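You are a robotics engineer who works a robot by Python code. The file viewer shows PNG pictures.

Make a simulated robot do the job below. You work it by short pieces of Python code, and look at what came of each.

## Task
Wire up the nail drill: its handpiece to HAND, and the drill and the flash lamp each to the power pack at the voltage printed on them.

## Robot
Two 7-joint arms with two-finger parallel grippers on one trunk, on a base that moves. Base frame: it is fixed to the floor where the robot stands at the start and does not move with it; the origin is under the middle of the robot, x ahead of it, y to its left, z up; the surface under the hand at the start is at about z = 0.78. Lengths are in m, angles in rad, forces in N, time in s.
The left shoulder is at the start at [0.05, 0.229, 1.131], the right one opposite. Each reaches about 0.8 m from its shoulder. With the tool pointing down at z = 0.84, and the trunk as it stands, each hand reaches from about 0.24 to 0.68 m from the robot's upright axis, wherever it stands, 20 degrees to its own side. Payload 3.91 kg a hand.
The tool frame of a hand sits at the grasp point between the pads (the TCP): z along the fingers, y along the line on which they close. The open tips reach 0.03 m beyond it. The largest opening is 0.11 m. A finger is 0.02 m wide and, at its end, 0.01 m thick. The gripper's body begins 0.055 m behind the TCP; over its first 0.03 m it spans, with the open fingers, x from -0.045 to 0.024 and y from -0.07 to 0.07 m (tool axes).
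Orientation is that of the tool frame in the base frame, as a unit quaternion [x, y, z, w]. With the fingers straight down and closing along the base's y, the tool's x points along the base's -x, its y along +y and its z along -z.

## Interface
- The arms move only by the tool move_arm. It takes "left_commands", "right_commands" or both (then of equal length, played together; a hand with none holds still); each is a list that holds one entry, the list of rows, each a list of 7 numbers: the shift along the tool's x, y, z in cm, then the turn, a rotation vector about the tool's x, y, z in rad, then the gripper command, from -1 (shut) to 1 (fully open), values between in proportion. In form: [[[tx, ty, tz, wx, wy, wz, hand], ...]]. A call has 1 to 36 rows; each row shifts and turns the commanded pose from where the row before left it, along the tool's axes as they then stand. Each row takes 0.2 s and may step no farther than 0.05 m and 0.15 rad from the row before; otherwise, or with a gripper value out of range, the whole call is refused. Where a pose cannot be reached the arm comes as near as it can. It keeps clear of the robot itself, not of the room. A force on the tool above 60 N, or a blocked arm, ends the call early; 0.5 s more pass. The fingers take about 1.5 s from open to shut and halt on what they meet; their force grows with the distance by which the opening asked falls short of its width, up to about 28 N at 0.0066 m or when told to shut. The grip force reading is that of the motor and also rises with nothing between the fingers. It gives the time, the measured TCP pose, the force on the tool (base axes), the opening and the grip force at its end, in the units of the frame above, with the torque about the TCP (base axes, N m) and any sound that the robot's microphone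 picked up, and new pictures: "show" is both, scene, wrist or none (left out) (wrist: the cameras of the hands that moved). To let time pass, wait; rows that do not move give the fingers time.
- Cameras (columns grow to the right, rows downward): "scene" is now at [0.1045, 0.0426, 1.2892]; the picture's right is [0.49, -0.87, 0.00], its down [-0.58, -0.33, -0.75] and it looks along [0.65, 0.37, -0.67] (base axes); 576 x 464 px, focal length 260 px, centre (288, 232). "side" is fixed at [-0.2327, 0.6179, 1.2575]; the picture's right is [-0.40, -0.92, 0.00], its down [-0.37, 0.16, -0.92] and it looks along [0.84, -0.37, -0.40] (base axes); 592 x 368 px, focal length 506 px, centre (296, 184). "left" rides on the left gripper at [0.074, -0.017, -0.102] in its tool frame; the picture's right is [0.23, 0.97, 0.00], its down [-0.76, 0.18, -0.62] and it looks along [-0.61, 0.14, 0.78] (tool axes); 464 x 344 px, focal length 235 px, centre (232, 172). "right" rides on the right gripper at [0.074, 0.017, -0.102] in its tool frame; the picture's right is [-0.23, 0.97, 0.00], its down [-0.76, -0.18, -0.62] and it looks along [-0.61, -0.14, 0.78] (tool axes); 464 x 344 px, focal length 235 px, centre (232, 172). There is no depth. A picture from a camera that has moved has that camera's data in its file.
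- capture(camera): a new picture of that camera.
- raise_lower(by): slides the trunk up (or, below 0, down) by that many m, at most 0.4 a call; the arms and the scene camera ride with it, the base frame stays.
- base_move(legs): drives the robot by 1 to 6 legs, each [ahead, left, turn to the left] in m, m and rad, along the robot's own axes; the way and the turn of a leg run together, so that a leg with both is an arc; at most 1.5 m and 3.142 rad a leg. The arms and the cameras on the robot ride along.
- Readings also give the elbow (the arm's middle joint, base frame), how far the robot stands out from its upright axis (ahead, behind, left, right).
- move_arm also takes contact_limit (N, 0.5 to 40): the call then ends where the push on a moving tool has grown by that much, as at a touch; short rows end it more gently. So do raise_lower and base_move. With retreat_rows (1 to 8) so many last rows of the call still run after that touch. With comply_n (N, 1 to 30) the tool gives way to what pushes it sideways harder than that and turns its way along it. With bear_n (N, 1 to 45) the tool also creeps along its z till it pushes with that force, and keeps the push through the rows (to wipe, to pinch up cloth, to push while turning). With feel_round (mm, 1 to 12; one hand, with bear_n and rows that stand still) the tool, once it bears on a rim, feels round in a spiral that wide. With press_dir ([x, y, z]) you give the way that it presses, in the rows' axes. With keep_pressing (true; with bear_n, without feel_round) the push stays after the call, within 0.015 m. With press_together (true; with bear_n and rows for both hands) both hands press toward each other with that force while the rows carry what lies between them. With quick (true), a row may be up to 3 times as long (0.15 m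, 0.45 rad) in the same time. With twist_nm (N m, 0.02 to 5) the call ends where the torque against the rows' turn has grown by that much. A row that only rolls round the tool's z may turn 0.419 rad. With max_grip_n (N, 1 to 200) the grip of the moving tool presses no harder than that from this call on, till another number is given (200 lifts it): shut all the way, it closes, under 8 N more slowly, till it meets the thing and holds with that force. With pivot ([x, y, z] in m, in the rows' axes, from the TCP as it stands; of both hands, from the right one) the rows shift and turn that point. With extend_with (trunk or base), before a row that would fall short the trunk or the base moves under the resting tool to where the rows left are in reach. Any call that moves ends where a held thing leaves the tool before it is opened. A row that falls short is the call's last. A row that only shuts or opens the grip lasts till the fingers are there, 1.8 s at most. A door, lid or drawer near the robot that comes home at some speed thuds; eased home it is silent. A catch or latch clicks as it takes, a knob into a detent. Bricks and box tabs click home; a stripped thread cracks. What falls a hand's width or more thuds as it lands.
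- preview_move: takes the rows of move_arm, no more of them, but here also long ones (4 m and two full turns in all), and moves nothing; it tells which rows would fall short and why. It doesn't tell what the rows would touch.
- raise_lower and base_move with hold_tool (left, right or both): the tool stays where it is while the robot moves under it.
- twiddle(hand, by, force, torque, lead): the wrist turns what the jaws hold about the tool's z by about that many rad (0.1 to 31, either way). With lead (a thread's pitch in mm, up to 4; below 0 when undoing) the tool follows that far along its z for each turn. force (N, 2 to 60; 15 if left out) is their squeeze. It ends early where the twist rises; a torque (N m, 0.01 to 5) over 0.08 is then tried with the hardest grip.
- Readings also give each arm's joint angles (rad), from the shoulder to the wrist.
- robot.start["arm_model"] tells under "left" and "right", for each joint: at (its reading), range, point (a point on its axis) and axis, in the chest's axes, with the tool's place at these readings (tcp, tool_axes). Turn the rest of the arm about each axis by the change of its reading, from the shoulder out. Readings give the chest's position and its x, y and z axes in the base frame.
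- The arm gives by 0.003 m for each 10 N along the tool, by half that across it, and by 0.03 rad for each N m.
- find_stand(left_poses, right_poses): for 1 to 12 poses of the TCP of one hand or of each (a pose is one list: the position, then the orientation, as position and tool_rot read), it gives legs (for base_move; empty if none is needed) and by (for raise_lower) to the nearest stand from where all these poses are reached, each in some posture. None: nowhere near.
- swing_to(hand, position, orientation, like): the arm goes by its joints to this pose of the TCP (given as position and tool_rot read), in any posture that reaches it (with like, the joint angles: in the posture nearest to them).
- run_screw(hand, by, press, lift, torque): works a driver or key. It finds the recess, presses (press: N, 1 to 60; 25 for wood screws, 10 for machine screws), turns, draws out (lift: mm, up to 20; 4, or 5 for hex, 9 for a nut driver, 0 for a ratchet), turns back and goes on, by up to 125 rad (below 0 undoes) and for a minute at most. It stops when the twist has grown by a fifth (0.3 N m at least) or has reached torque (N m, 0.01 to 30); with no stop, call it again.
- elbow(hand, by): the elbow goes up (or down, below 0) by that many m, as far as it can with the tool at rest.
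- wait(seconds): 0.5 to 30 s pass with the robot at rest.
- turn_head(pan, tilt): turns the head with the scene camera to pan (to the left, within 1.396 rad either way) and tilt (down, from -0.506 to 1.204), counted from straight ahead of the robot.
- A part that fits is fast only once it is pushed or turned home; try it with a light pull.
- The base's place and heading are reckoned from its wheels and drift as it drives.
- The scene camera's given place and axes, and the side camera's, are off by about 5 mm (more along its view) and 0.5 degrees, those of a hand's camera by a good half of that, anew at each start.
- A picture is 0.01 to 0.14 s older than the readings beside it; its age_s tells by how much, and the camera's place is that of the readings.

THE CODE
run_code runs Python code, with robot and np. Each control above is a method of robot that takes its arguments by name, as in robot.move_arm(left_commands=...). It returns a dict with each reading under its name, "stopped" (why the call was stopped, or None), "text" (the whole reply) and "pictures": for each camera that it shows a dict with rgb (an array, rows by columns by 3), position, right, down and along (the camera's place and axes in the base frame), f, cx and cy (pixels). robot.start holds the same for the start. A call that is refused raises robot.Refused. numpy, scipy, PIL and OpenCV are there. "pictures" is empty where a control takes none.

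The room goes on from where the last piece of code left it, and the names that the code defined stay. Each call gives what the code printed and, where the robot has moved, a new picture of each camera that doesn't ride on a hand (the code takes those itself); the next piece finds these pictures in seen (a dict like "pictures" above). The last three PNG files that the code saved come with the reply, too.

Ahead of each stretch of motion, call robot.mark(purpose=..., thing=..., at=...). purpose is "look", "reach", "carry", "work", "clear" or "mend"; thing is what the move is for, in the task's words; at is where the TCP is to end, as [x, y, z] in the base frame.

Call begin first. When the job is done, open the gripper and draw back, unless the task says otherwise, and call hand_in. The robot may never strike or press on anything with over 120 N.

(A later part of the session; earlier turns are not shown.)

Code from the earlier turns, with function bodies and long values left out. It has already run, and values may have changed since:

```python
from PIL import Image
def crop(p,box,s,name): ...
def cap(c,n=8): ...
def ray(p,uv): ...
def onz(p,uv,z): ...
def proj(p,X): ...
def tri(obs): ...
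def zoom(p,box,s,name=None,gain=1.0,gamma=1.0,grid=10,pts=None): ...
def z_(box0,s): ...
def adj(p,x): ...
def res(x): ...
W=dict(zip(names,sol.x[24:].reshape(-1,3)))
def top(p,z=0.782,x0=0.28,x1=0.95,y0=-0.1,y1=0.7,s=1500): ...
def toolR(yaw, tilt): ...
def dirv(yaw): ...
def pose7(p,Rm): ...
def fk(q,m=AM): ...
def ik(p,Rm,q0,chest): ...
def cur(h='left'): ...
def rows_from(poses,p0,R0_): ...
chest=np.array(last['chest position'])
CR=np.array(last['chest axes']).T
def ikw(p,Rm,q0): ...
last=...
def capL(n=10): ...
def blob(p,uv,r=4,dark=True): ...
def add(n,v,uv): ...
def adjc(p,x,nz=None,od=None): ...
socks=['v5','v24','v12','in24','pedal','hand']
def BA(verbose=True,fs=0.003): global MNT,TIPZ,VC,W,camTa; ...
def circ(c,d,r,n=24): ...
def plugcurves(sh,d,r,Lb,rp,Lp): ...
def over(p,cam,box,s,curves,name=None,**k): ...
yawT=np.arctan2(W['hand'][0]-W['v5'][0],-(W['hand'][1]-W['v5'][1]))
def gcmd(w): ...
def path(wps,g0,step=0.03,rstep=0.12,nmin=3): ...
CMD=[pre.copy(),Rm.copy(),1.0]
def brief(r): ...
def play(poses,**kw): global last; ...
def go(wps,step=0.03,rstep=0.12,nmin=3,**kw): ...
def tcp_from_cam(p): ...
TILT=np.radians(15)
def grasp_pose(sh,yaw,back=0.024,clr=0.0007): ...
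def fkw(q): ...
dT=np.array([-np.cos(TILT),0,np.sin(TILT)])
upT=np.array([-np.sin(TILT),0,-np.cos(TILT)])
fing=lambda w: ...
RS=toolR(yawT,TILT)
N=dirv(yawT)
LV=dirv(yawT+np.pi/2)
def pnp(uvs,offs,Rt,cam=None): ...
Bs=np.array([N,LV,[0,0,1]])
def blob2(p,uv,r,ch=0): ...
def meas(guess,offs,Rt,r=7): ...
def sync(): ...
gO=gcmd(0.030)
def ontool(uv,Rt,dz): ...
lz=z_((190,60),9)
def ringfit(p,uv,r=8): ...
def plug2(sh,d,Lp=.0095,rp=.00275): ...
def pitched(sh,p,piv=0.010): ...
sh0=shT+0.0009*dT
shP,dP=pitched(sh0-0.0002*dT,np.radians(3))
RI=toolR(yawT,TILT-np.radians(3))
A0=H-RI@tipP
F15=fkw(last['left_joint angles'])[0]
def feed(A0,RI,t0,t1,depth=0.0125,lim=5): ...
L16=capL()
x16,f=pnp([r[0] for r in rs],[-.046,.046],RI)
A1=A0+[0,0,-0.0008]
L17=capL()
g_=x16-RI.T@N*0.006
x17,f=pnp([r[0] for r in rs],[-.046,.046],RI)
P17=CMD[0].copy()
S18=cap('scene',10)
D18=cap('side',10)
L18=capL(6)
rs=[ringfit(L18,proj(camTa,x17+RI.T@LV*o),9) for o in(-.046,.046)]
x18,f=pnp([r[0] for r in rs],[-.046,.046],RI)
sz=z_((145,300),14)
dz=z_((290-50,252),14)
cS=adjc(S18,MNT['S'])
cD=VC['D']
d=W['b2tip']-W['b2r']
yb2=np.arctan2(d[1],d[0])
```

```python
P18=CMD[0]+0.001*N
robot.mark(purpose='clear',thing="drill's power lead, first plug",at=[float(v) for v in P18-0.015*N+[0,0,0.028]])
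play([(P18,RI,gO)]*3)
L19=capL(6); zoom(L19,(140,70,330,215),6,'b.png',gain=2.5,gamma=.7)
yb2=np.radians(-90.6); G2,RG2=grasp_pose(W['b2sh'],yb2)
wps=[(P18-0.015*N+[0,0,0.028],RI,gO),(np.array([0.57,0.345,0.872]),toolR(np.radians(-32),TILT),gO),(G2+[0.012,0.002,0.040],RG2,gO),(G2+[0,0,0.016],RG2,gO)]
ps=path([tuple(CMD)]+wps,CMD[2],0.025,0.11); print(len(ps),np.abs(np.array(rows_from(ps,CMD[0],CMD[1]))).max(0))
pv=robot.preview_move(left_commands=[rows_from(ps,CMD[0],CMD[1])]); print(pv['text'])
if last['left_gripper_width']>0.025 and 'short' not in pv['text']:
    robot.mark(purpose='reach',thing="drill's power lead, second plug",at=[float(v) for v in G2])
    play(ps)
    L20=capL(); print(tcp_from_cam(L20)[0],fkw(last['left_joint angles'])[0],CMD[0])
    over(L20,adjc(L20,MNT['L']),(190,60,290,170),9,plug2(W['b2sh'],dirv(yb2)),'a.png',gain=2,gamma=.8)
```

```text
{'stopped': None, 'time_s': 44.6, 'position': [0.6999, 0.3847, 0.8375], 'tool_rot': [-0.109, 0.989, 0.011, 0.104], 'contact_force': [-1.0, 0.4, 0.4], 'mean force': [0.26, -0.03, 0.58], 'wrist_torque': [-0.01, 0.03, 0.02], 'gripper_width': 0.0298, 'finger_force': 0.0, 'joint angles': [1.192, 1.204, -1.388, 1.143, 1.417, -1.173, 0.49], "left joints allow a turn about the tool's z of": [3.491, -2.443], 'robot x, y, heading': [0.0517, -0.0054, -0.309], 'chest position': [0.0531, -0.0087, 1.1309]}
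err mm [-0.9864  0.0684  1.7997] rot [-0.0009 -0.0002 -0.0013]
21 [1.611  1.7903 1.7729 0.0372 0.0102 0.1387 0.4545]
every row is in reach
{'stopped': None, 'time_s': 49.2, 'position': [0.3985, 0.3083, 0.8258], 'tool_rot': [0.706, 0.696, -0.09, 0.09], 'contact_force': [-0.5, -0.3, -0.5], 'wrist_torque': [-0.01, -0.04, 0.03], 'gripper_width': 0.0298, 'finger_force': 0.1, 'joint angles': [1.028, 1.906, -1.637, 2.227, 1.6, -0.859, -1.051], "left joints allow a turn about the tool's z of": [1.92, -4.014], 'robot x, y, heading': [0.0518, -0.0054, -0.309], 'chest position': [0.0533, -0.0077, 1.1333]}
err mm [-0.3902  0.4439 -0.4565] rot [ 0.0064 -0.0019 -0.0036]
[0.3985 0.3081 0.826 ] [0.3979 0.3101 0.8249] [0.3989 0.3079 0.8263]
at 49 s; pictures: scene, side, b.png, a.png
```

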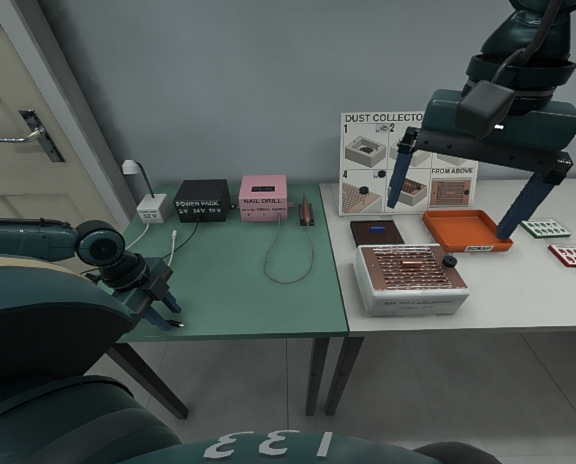

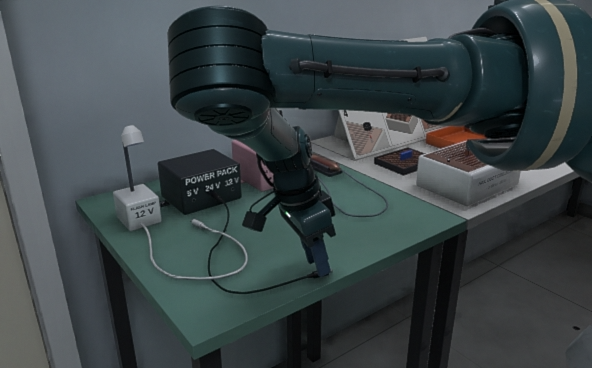

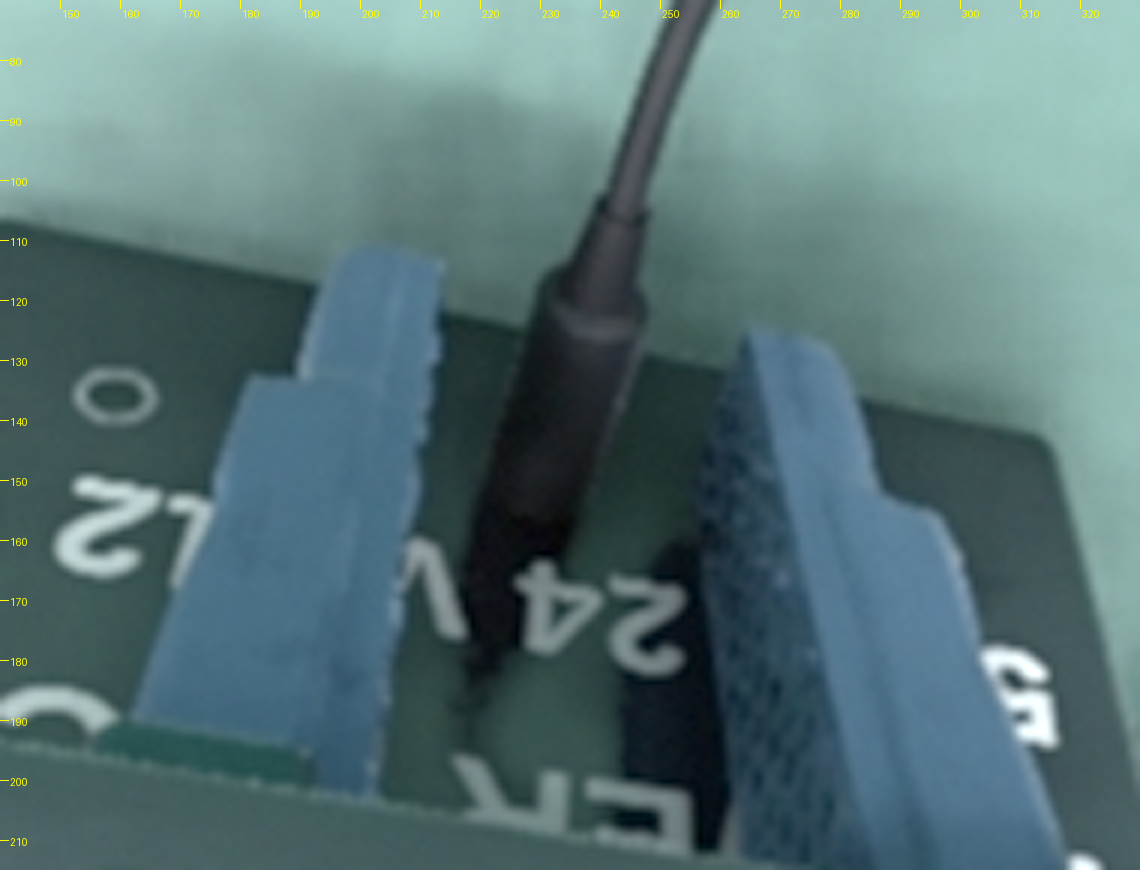

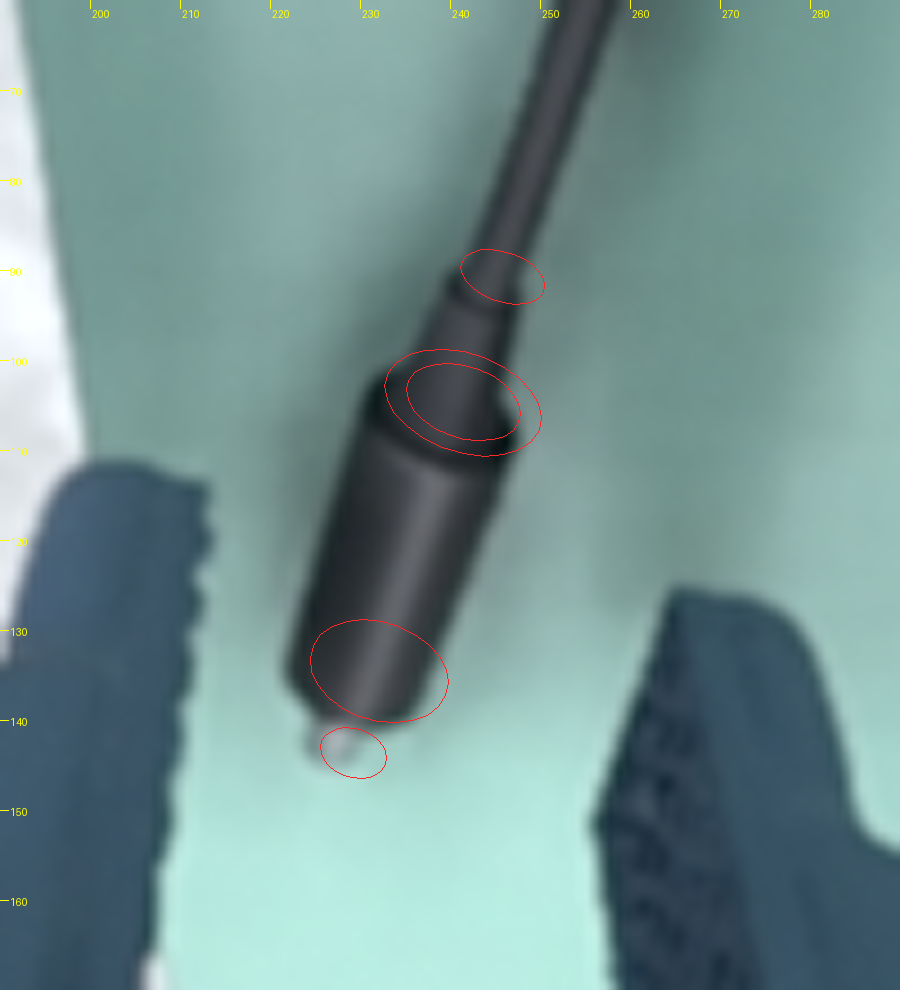

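```python
dzp=-(0.0257+0.0148)
rr=ontool(lz(442,421),RG2,dzp); ff=ontool(lz(357,680),RG2,dzp); d=ff-rr
print(CMD[0]+ff,np.degrees(np.arctan2(d[1],d[0])),np.linalg.norm(d))
yb2=(np.arctan2(d[1],d[0])+yb2)/2
z_g=CMD[0][2]-0.0142
G2,RG2=grasp_pose(CMD[0]+ff,yb2,back=0.0245); G2[2]=z_g; print(G2)
r=play([(G2+[0,0,z],RG2,gcmd(0.021)) for z in(0.010,0.006,0.003,0.0015,0.0005,0)],contact_limit=2.5)
print(fkw(last['left_joint angles'])[0])
if r['stopped']: G2=G2+[0,0,0.0005]
play([(G2,RG2,-1)]*2)
L21=capL(); print(tcp_from_cam(L21)[0],fkw(last['left_joint angles'])[0])
sh0=RG2.T@ontool(proj(camTa,sh0),RG2,-0.0264); sh0[1]=0; tipT=sh0+0.0095*dT
a_=over(L21,camTa,(220,98,256,168),13,plug2(sh0,dT),gain=3,gamma=.8)
if 0.009<last['left_gripper_width']<0.012:
    P1=W['in24']+[0,0,-0.0005]-0.008*N-0.007*LV-RS@tipT; print(P1)
    robot.mark(purpose='carry',thing="drill's power lead, second plug",at=[float(v) for v in W['in24']-0.003*N-RS@tipT])
    wps=[(CMD[0]+[0.002,-0.008,0.008],toolR(np.radians(-86),TILT),-1),(np.array([0.435,0.258,0.824]),toolR(np.radians(-50),TILT),-1),(np.array([0.53,0.22,0.828]),toolR(np.radians(-8),TILT),-1),(np.array([0.63,0.218,0.832]),toolR(np.radians(9),TILT),-1),(P1,RS,-1)]
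    go(wps,step=0.019,rstep=0.10)
    L22=capL(16); print(tcp_from_cam(L22)[0],fkw(last['left_joint angles'])[0],CMD[0])
    cv=[(circ(W[n],N,.004)-CMD[0])@RS for n in socks]
    over(L22,camTa,(80,80,400,225),4,cv,'b.png',gain=1.8,gamma=.8)
    b_=over(L22,camTa,(220,98,256,168),13,plug2(sh0,dT),gain=3,gamma=.8)
    c_=over(L22,camTa,(220,98,256,168),13,plug2(*pitched(sh0,np.radians(3))),gain=3,gamma=.8)
    Image.fromarray(np.hstack([a_,b_,c_])).save('a.png')
```

```text
[0.3975 0.2846 0.7858] -91.3582812917802 0.025506078965315683
[0.3979 0.307  0.8121]
{'stopped': None, 'time_s': 50.6, 'position': [0.3979, 0.307, 0.8129], 'tool_rot': [0.706, 0.696, -0.091, 0.09], 'contact_force': [0.2, -0.4, 1.5], 'wrist_torque': [-0.01, 0.02, 0.03], 'gripper_width': 0.0205, 'finger_force': 0.1, 'joint angles': [1.009, 1.88, -1.665, 2.21, 1.573, -0.817, -1.04], "left joints allow a turn about the tool's z of": [1.92, -4.014], 'robot x, y, heading': [0.0518, -0.0054, -0.309], 'chest position': [0.0534, -0.0077, 1.1333]}
err mm [0.0304 0.0197 0.8435] rot [ 0.005  -0.0005  0.0029]
[0.3967 0.3096 0.8117]
{'stopped': None, 'time_s': 51.6, 'position': [0.398, 0.307, 0.8128], 'tool_rot': [0.709, 0.694, -0.091, 0.09], 'contact_force': [0.7, 0.5, -0.1], 'mean force': [-0.27, -0.26, 0.07], 'wrist_torque': [-0.05, 0.0, 0.0], 'gripper_width': 0.0104, 'finger_force': 27.5, 'joint angles': [1.009, 1.878, -1.663, 2.208, 1.574, -0.82, -1.051], "left joints allow a turn about the tool's z of": [1.92, -4.014], 'robot x, y, heading': [0.0518, -0.0054, -0.309], 'chest position': [0.0534, -0.0077, 1.1333]}
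err mm [0.1304 0.0197 0.7435] rot [ 0.0052 -0.0014 -0.0041]
[0.3972 0.3082 0.8116] [0.3973 0.3097 0.8118]
[0.7156 0.2332 0.8358]
{'stopped': None, 'time_s': 57.4, 'position': [0.7146, 0.2326, 0.8369], 'tool_rot': [-0.107, 0.986, 0.012, 0.13], 'contact_force': [-0.3, 1.1, 0.2], 'wrist_torque': [0.02, -0.01, 0.01], 'gripper_width': 0.0104, 'finger_force': 27.9, 'joint angles': [1.262, 0.993, -1.459, 1.302, 1.243, -1.211, 0.892], "left joints allow a turn about the tool's z of": [3.84, -2.094], 'robot x, y, heading': [0.0518, -0.0054, -0.309], 'chest position': [0.0538, -0.0077, 1.1325]}
err mm [-0.9938 -0.5776  1.1354] rot [-0.0041 -0.0008 -0.0051]
[0.7143 0.2331 0.8364] [0.7141 0.235  0.835 ] [0.7156 0.2332 0.8358]
at 57 s; pictures: scene, side, b.png, a.png
```

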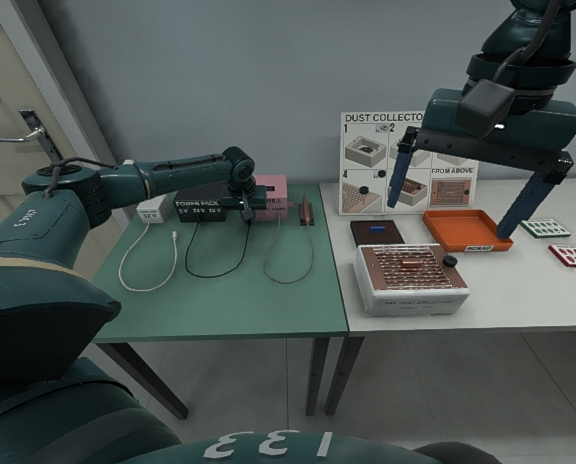

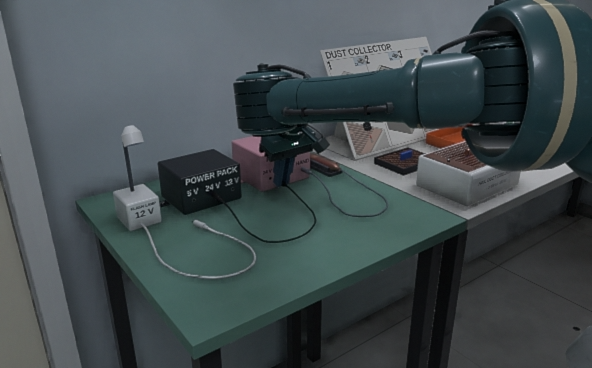

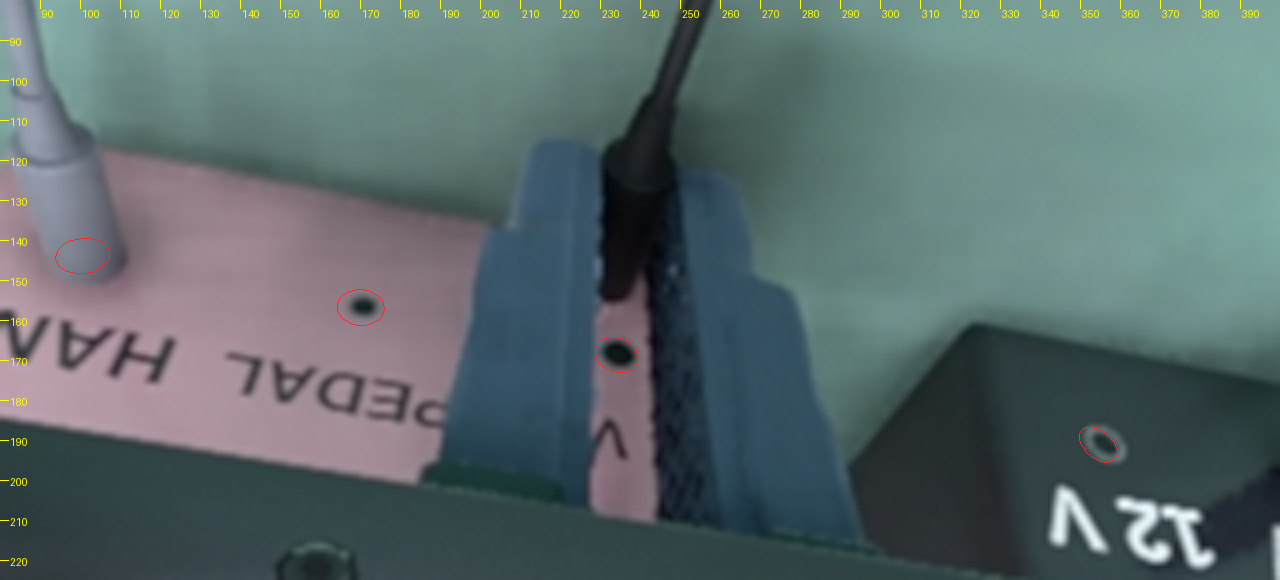

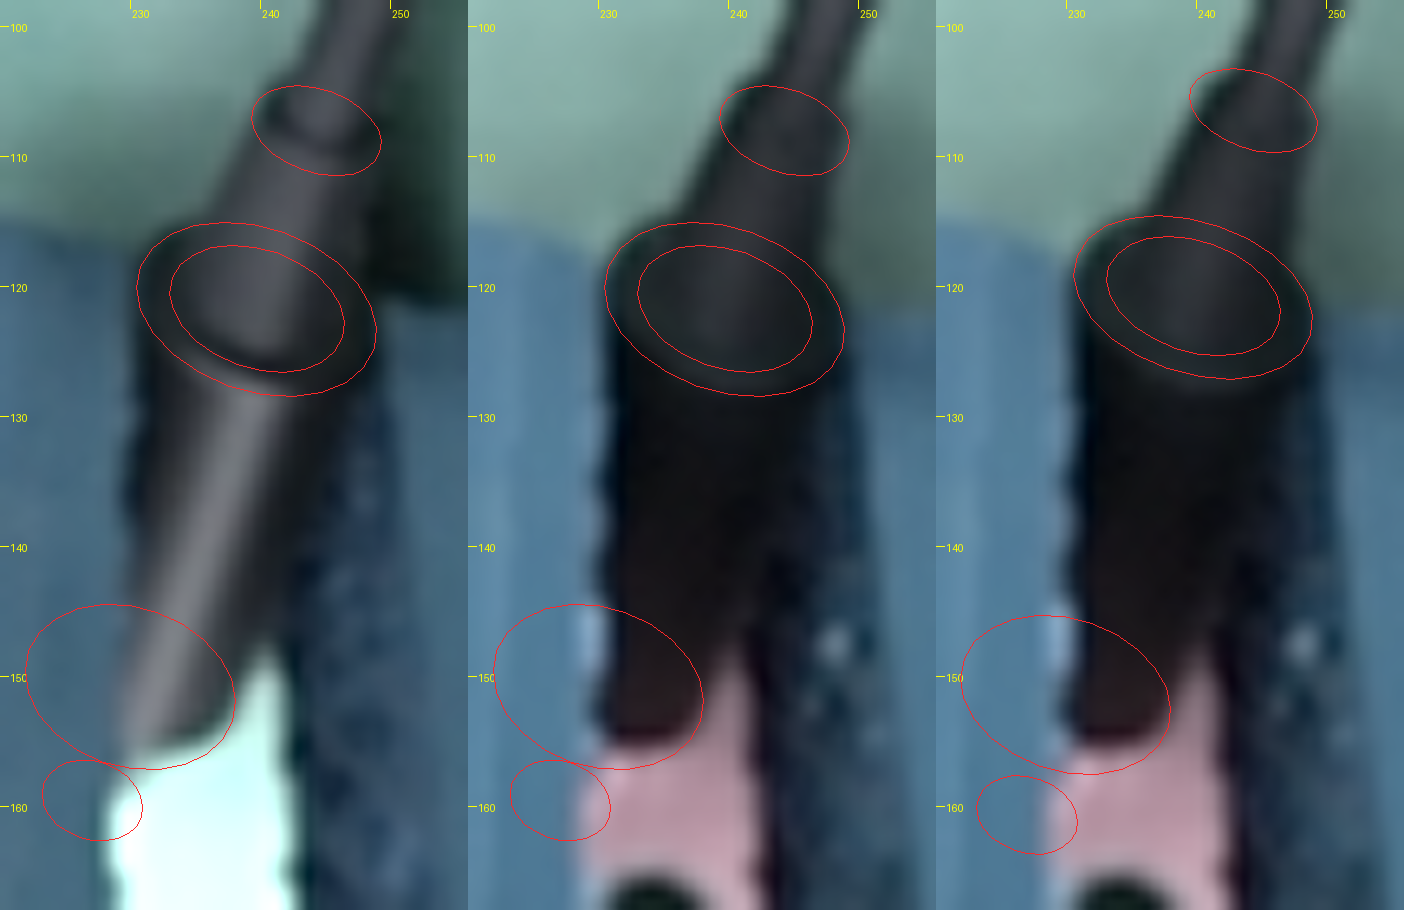

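```python
bs=[blob2(L22,(170.8,156.6),7)[0],blob2(L22,(234.6,168.2),5)[0]]; print(bs)
r12=ringfit(L22,(356,190.8))[0]; print(r12)
x22,f=pnp(bs,[-.046,0],RS); print('2pt',Bs@RS@(x22-tipT)*1e3,f)
o12=(W['v12']-W['in24'])@LV+0.0005; print(o12,(W['v12']-W['in24'])@N)
x22b,f=pnp(bs+[r12],[-.046,0,o12],RS); print('3pt',Bs@RS@(x22b-tipT)*1e3,f)
shP,dP=pitched(sh0-0.0009*dT-0.0004*upT,np.radians(-1)); tipP=shP+0.0095*dP
over(L22,camTa,(150,98,266,180),11,plug2(shP,dP)+[circ(x22+RS.T@LV*o,dT,r_) for o,r_ in((-.046,.002),(0,.003))],'b.png',gain=2.5,gamma=.8)
print('hole-tip',Bs@RS@(x22-tipP)*1e3)
```

```text
[(np.float64(170.95421974522293), np.float64(156.6630838641189)), (np.float64(234.58061079545453), np.float64(168.49391233766235))]
[356.2605 191.0372]
2pt [ 8.8155  7.421  -0.3637] [ 0.0005 -0.0027 -0.0005  0.0028]
0.09783281108696186 7.192440038690095e-05
3pt [7.5867 7.4467 0.5753] [-0.2168 -0.0746  0.3598  0.0397 -0.1454  0.0411]
hole-tip [9.7184 7.421  0.3766]
at 57 s; pictures: b.png
```

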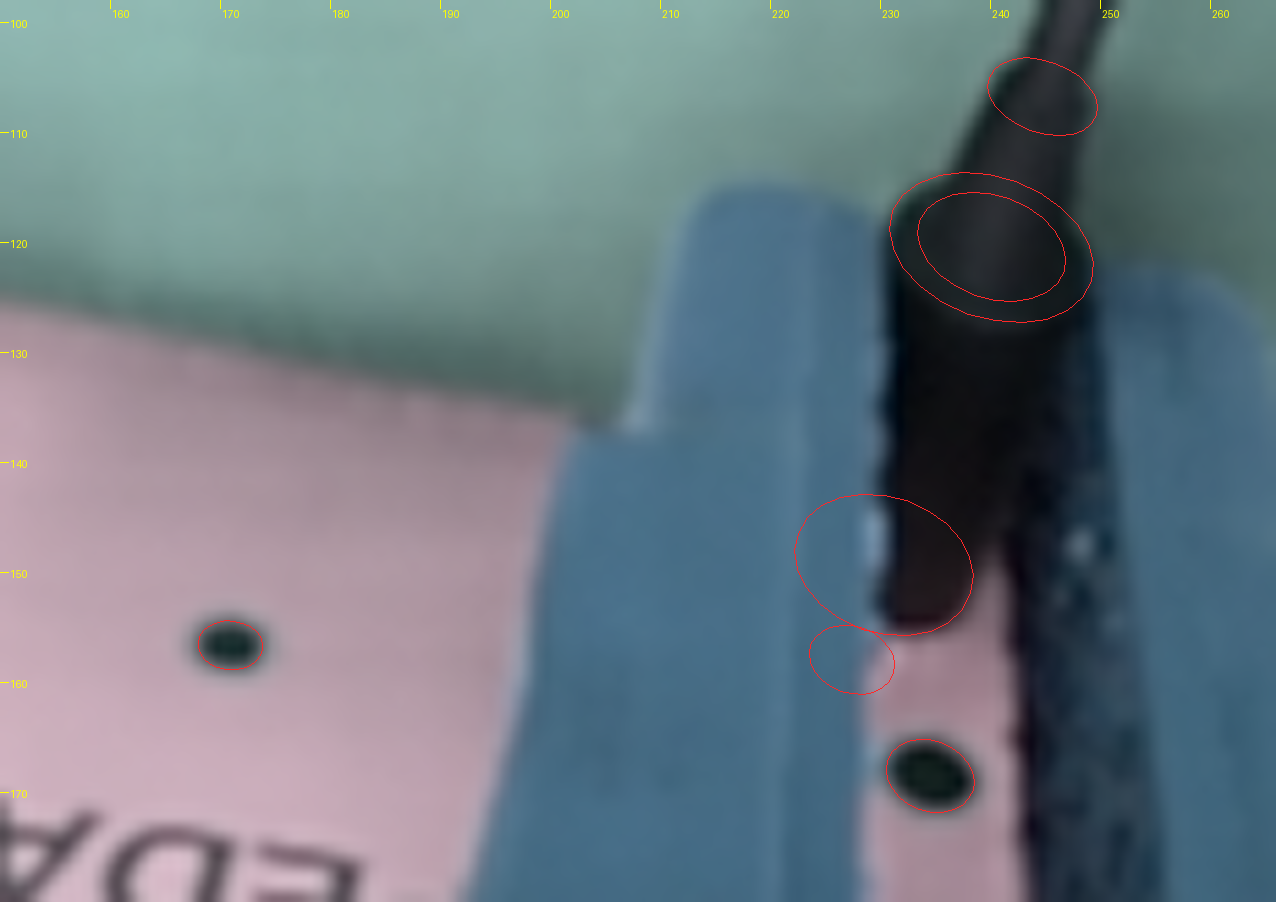

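```python
H=CMD[0]+RS@(0.8*x22+0.2*x22b)
t1=TILT+np.radians(0.7); RI=toolR(yawT,t1)
A0=H-RI@tipP; P22=CMD[0].copy(); F22=fkw(last['left_joint angles'])[0]; print(Bs@(A0-P22)*1e3)
robot.mark(purpose='work',thing="drill's lead into 24 V IN",at=[float(v) for v in A0+0.0095*N])
r=feed(A0,RI,TILT,t1,lim=5)
mv=fkw(last['left_joint angles'])[0]-F22; dep=(mv-(A0-P22))@N; print('moved',Bs@mv*1e3,'depth',dep)
L23=capL()
over(L23,camTa,(80,80,400,225),4,plug2(shP,dP),'a.png',gain=1.8,gamma=.8)
if r['stopped']: CMD[0]=A0+dep*N
if r['stopped'] and dep>0.0022:
    fz=np.clip((Bs@last['left_contact_force'])[1:]*0.00025,-0.0008,0.0008); A1=A0+fz[0]*LV+[0,0,fz[1]]; print(fz)
    r=play([(A1+d*N,RI,-1) for d in np.linspace(dep+0.0005,0.0137,int((0.0137-dep)/0.001))],contact_limit=15)
    print('moved',Bs@(fkw(last['left_joint angles'])[0]-F22)*1e3)
    L24=capL()
    over(L24,camTa,(80,80,400,225),4,plug2(shP,dP),'b.png',gain=1.8,gamma=.8)
```

```text
[9.1435 7.4261 0.175 ]
{'stopped': "stopped in row 12 (left hand): the force on the tool changed by as much as was asked; the commanded pose now lies on the row's line, as far along as the tool got", 'time_s': 60.3, 'position': [0.7252, 0.2423, 0.8372], 'tool_rot': [-0.106, 0.985, 0.013, 0.135], 'contact_force': [-0.2, 0.3, -1.1], 'wrist_torque': [0.02, 0.01, -0.02], 'gripper_width': 0.0104, 'finger_force': 28.1, 'joint angles': [1.285, 0.986, -1.487, 1.251, 1.262, -1.185, 0.852], "left joints allow a turn about the tool's z of": [3.84, -2.094], 'robot x, y, heading': [0.0518, -0.0054, -0.309], 'chest position': [0.0538, -0.0077, 1.1324], 'stopped in row 12 (left hand)': "the force on the tool changed by as much as was asked; the commanded pose now lies on the row's line, as far along as the tool got"}
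err mm [-9.5935 -2.7967  1.2604] rot [-0.0034  0.0012 -0.0067]
moved [12.2748  7.0521  1.2593] depth 0.003131369141112042
[ 0.0001 -0.0003]
{'stopped': None, 'time_s': 62.5, 'position': [0.7326, 0.2435, 0.8365], 'tool_rot': [-0.11, 0.985, 0.014, 0.131], 'contact_force': [-9.8, -2.1, -0.6], 'wrist_torque': [-0.08, 0.26, 0.06], 'gripper_width': 0.0104, 'finger_force': 28.7, 'joint angles': [1.285, 0.96, -1.48, 1.192, 1.278, -1.192, 0.82], "left joints allow a turn about the tool's z of": [3.84, -2.269], 'robot x, y, heading': [0.0518, -0.0054, -0.309], 'chest position': [0.0531, -0.0079, 1.1326], 'heard': 'snap'}
err mm [-3.6387 -2.0072  0.8354] rot [-0.0033  0.0092  0.0015]
moved [19.4865  7.9246 -0.2661]
at 62 s; pictures: scene, side, a.png, b.png
```

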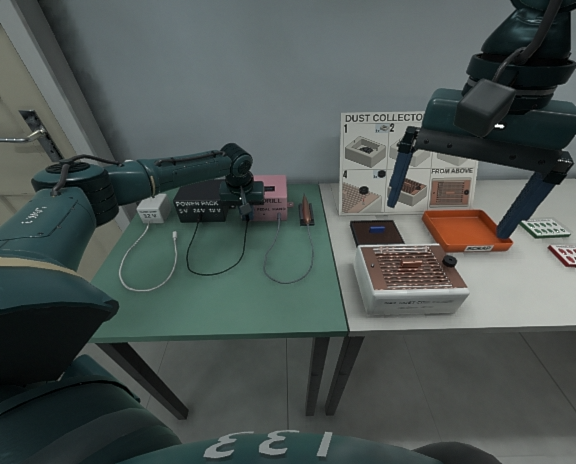

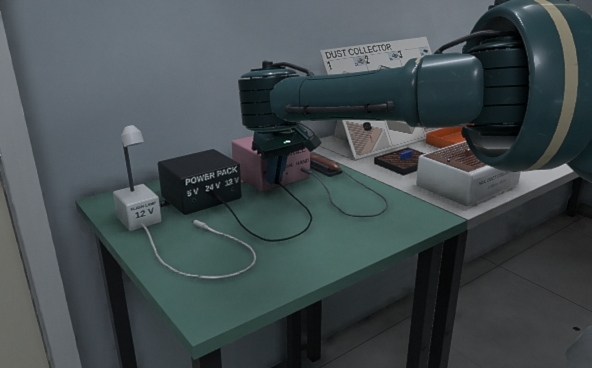

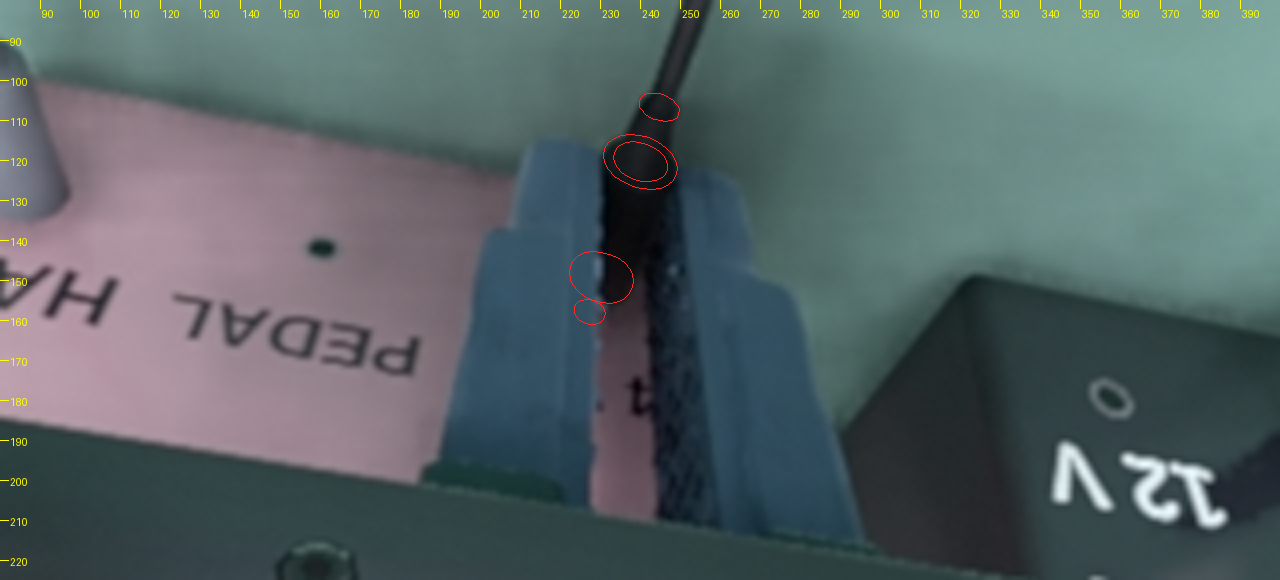

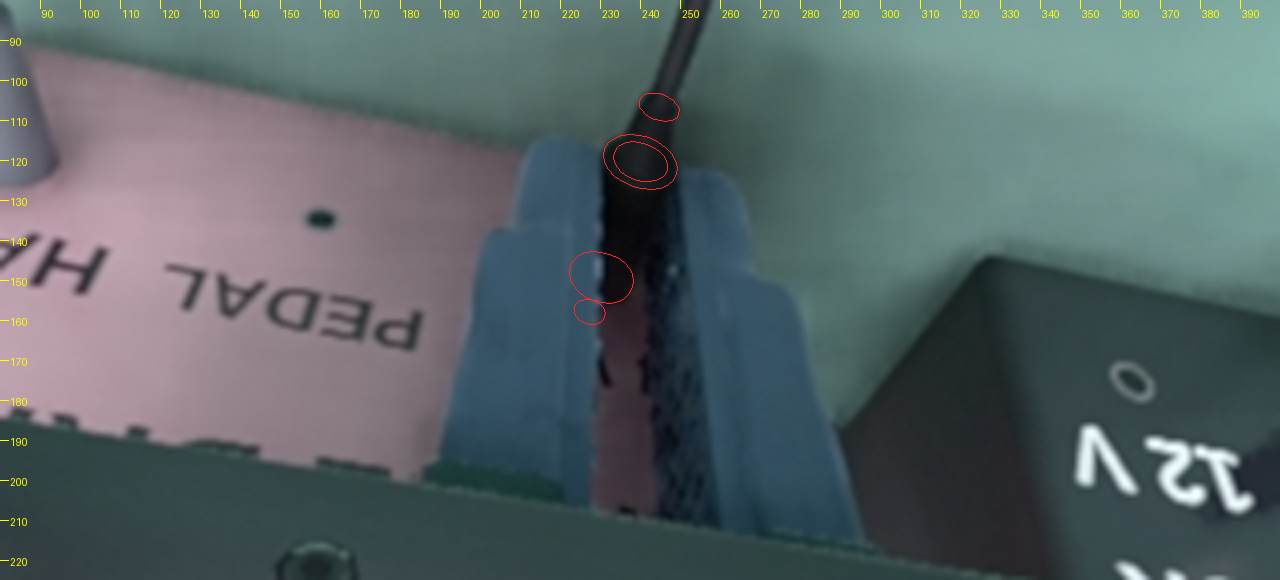

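```python
def seat(p,Rt):
    x,f=pnp([blob2(p,(160.3,134.8),7)[0],ringfit(p,(363,175.3))[0]],[-.046,.0985],Rt); print('hole-shoulder',Bs@Rt@(x-shP)*1e3,f)
seat(L24,RI)
P24=CMD[0].copy()
robot.mark(purpose='work',thing="drill's lead in 24 V IN (light pull)",at=[float(v) for v in P24-0.005*N])
play([(P24-d*N+[0,0,-0.0008*d/.005],RI,-1) for d in(.0015,.0033,.0045,.005,.005,.005,.005)]); print('force',Bs@last['left_mean force'])
L25=capL(6); seat(L25,RI)
S25=cap('scene',10);D25=cap('side',10)
Image.fromarray(np.hstack([zoom(S25,(150,215,200,260),14,gain=1.3,gamma=.9),zoom(D25,(180,203,230,248),14,gain=1.3,gamma=.9)])).save('a.png')
```

```text
hole-shoulder [ 0.1587  0.2779 -0.416 ] [-0.0313  0.1581  0.0357 -0.1802]
{'stopped': None, 'time_s': 63.9, 'position': [0.7321, 0.2434, 0.8361], 'tool_rot': [-0.109, 0.984, 0.014, 0.141], 'contact_force': [2.9, 0.9, 1.1], 'mean force': [2.16, 0.21, 1.25], 'wrist_torque': [0.0, -0.07, 0.0], 'gripper_width': 0.0104, 'finger_force': 28.4, 'joint angles': [1.281, 0.972, -1.48, 1.222, 1.255, -1.18, 0.846], "left joints allow a turn about the tool's z of": [3.84, -2.094], 'robot x, y, heading': [0.0518, -0.0054, -0.309], 'chest position': [0.0535, -0.0077, 1.1315]}
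err mm [ 0.74   -1.0124  1.2354] rot [-0.0009 -0.0107 -0.0005]
force [ 2.1536 -0.268   1.25  ]
hole-shoulder [ 0.2564  0.2689 -0.5072] [-0.0616  0.3111  0.0701 -0.3544]
at 64 s; pictures: scene, side, a.png
```

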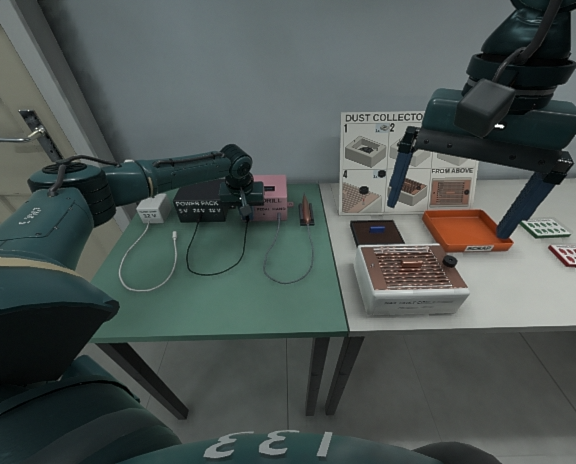

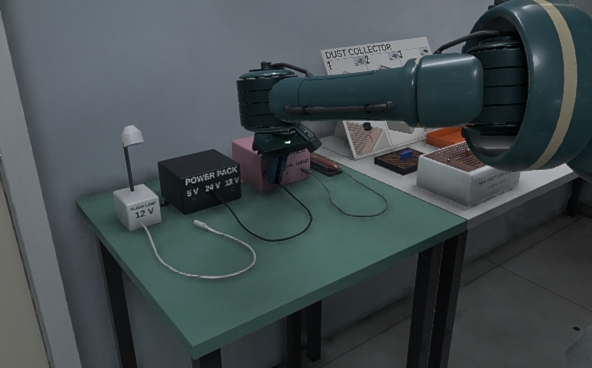

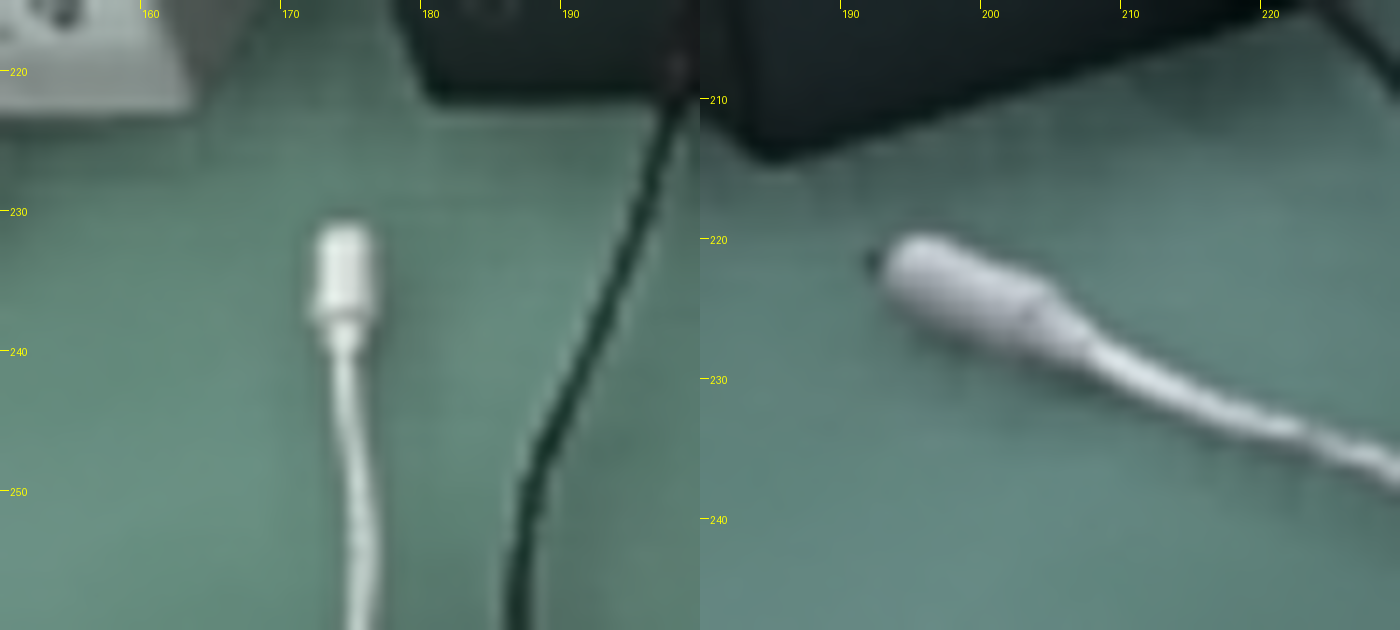

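```python
sz=z_((150,215),14); dz=z_((180-50,203),14); cS=adjc(S25,MNT['S'])
for n,a_,b_ in(('wr',(344,318),(1033,317)),('wsh',(344,243),(912,265)),('wsr',(343,350),(1087,348))):
    X,e=tri([(cS,sz(*a_)),(cD,dz(*b_))]); W[n]=X; print(n,X,e,onz(cS,sz(*a_),.786),onz(cD,dz(*b_),.786))
d=W['wsh']-W['wsr']; yw=np.arctan2(d[1],d[0]); print(np.degrees(yw))
head,e=tri([(VC['S'],(242.0,145)),(VC['D'],(132.5,135.5)),(VC['S1'],(131,167)),(VC['L1'],(414,221))]); print('lamp head',head,e)
G3,RG3=grasp_pose(W['wsh'],yw); print(G3)
for dz_ in (0,0.016,0.045): print(RG3.T@(head-G3-[0,0,dz_]))
print('pack corner',RG3.T@(W['pk_ftl']-G3))
q,e=ikw(G3,RG3,last['left_joint angles']); print(q,[CR@p+chest for p in fk(q)[2][3:6]])
zoom(D25,(100,110,420,300),4,'a.png',gain=1.4,gamma=.8,grid=20)
```

```text
wr [0.6386 0.4339 0.7869] [array([-0.01, -0.04]), array([0.04, 0.05])] [0.6393 0.4346 0.786 ] [0.6405 0.4336 0.786 ]
wsh [0.6595 0.4458 0.7874] [array([-0.04, -0.13]), array([0.11, 0.16])] [0.6603 0.4465 0.786 ] [0.6628 0.4453 0.786 ]
wsr [0.6298 0.4291 0.786 ] [array([0.07, 0.22]), array([-0.19, -0.28])] [0.6306 0.4298 0.786 ] [0.6285 0.4291 0.786 ]
29.20753350044447
lamp head [0.6982 0.5367 0.9668] [array([0.1 , 0.03]), array([0.2 , 0.46]), array([-0.35, -0.23]), array([-0.06,  0.23])]
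[0.6404 0.4351 0.8103]
[-0.1371  0.0605 -0.1253]
[-0.133   0.0605 -0.1098]
[-0.1255  0.0605 -0.0818]
pack corner [-0.0815 -0.0163 -0.0322]
[ 1.1626  1.4131 -1.5392  1.3749  1.3654 -1.0163  0.8748] [array([0.3231, 0.4657, 1.1038]), array([0.4146, 0.4613, 1.0687]), array([0.5975, 0.4111, 0.9937])]
at 64 s; pictures: a.png
```

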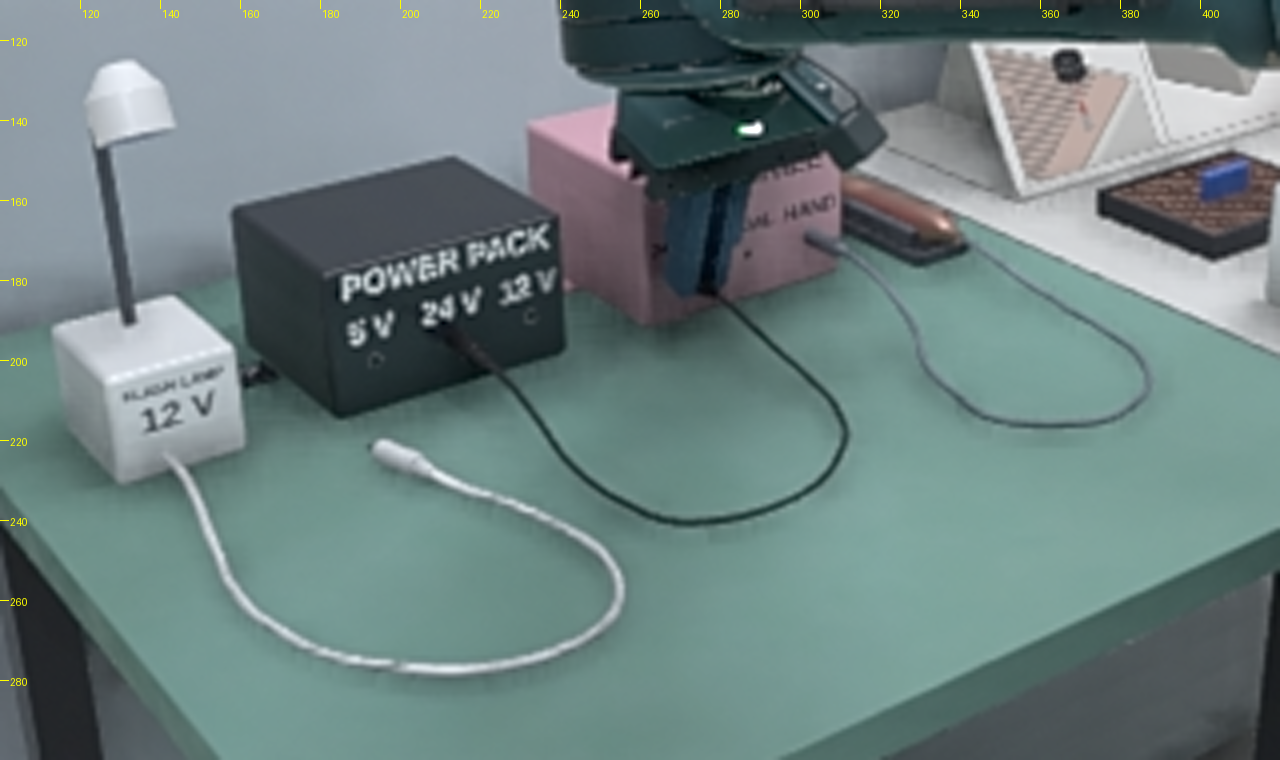

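```python
P25=CMD[0]+0.0009*N
robot.mark(purpose='clear',thing="drill's power lead, second plug",at=[float(v) for v in P25-0.015*N+[0,0,0.028]])
play([(P25,RI,gO)]*3)
L26=capL(6); zoom(L26,(140,70,330,215),6,'b.png',gain=2,gamma=.8)
wps=[(P25-0.015*N+[0,0,0.028],RI,gO),(np.array([0.672,0.33,0.875]),toolR(np.radians(20),TILT),gO),(G3+[-0.002,-0.008,0.048],RG3,gO),(G3+[0,0,0.016],RG3,gO)]
ps=path([tuple(CMD)]+wps,CMD[2],0.022,0.11); print(len(ps),np.abs(np.array(rows_from(ps,CMD[0],CMD[1]))).max(0))
pv=robot.preview_move(left_commands=[rows_from(ps,CMD[0],CMD[1])]); print(pv['text'])
if last['left_gripper_width']>0.025 and 'short' not in pv['text']:
    robot.mark(purpose='reach',thing="flash lamp's plug",at=[float(v) for v in G3])
    play(ps)
    L27=capL(); print(tcp_from_cam(L27)[0],fkw(last['left_joint angles'])[0],CMD[0])
    over(L27,adjc(L27,MNT['L']),(190,60,290,170),9,plug2(np.r_[W['wsh'][:2],.785],dirv(yw)),'a.png',gain=1.4,gamma=.9)
```

```text
{'stopped': None, 'time_s': 65.1, 'position': [0.7313, 0.2444, 0.8356], 'tool_rot': [-0.11, 0.984, 0.014, 0.136], 'contact_force': [0.0, 0.9, 0.2], 'mean force': [0.25, -0.45, -0.11], 'wrist_torque': [0.0, 0.03, -0.01], 'gripper_width': 0.0308, 'finger_force': 0.1, 'joint angles': [1.281, 0.967, -1.478, 1.208, 1.265, -1.183, 0.836], "left joints allow a turn about the tool's z of": [3.84, -2.094], 'robot x, y, heading': [0.0518, -0.0054, -0.309], 'chest position': [0.0535, -0.0077, 1.1315]}
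err mm [-0.9381 -0.2095  0.7354] rot [-0.0022 -0.0009  0.0016]
15 [0.6405 2.548  1.6069 0.0108 0.0036 0.0403 0.4545]
every row is in reach
{'stopped': None, 'time_s': 68.6, 'position': [0.6399, 0.4356, 0.8266], 'tool_rot': [-0.25, 0.96, 0.031, 0.125], 'contact_force': [-0.8, 0.1, -0.4], 'wrist_torque': [0.0, 0.02, -0.02], 'gripper_width': 0.0308, 'finger_force': 0.0, 'joint angles': [1.126, 1.433, -1.454, 1.395, 1.361, -1.063, 0.86], "left joints allow a turn about the tool's z of": [3.84, -2.094], 'robot x, y, heading': [0.0518, -0.0054, -0.309], 'chest position': [0.0535, -0.0077, 1.1315]}
err mm [-0.4874  0.5247  0.3435] rot [-0.0044  0.0017 -0.0006]
[0.6394 0.4355 0.8258] [0.6385 0.4374 0.8256] [0.6404 0.4351 0.8263]
at 69 s; pictures: scene, side, b.png, a.png
```

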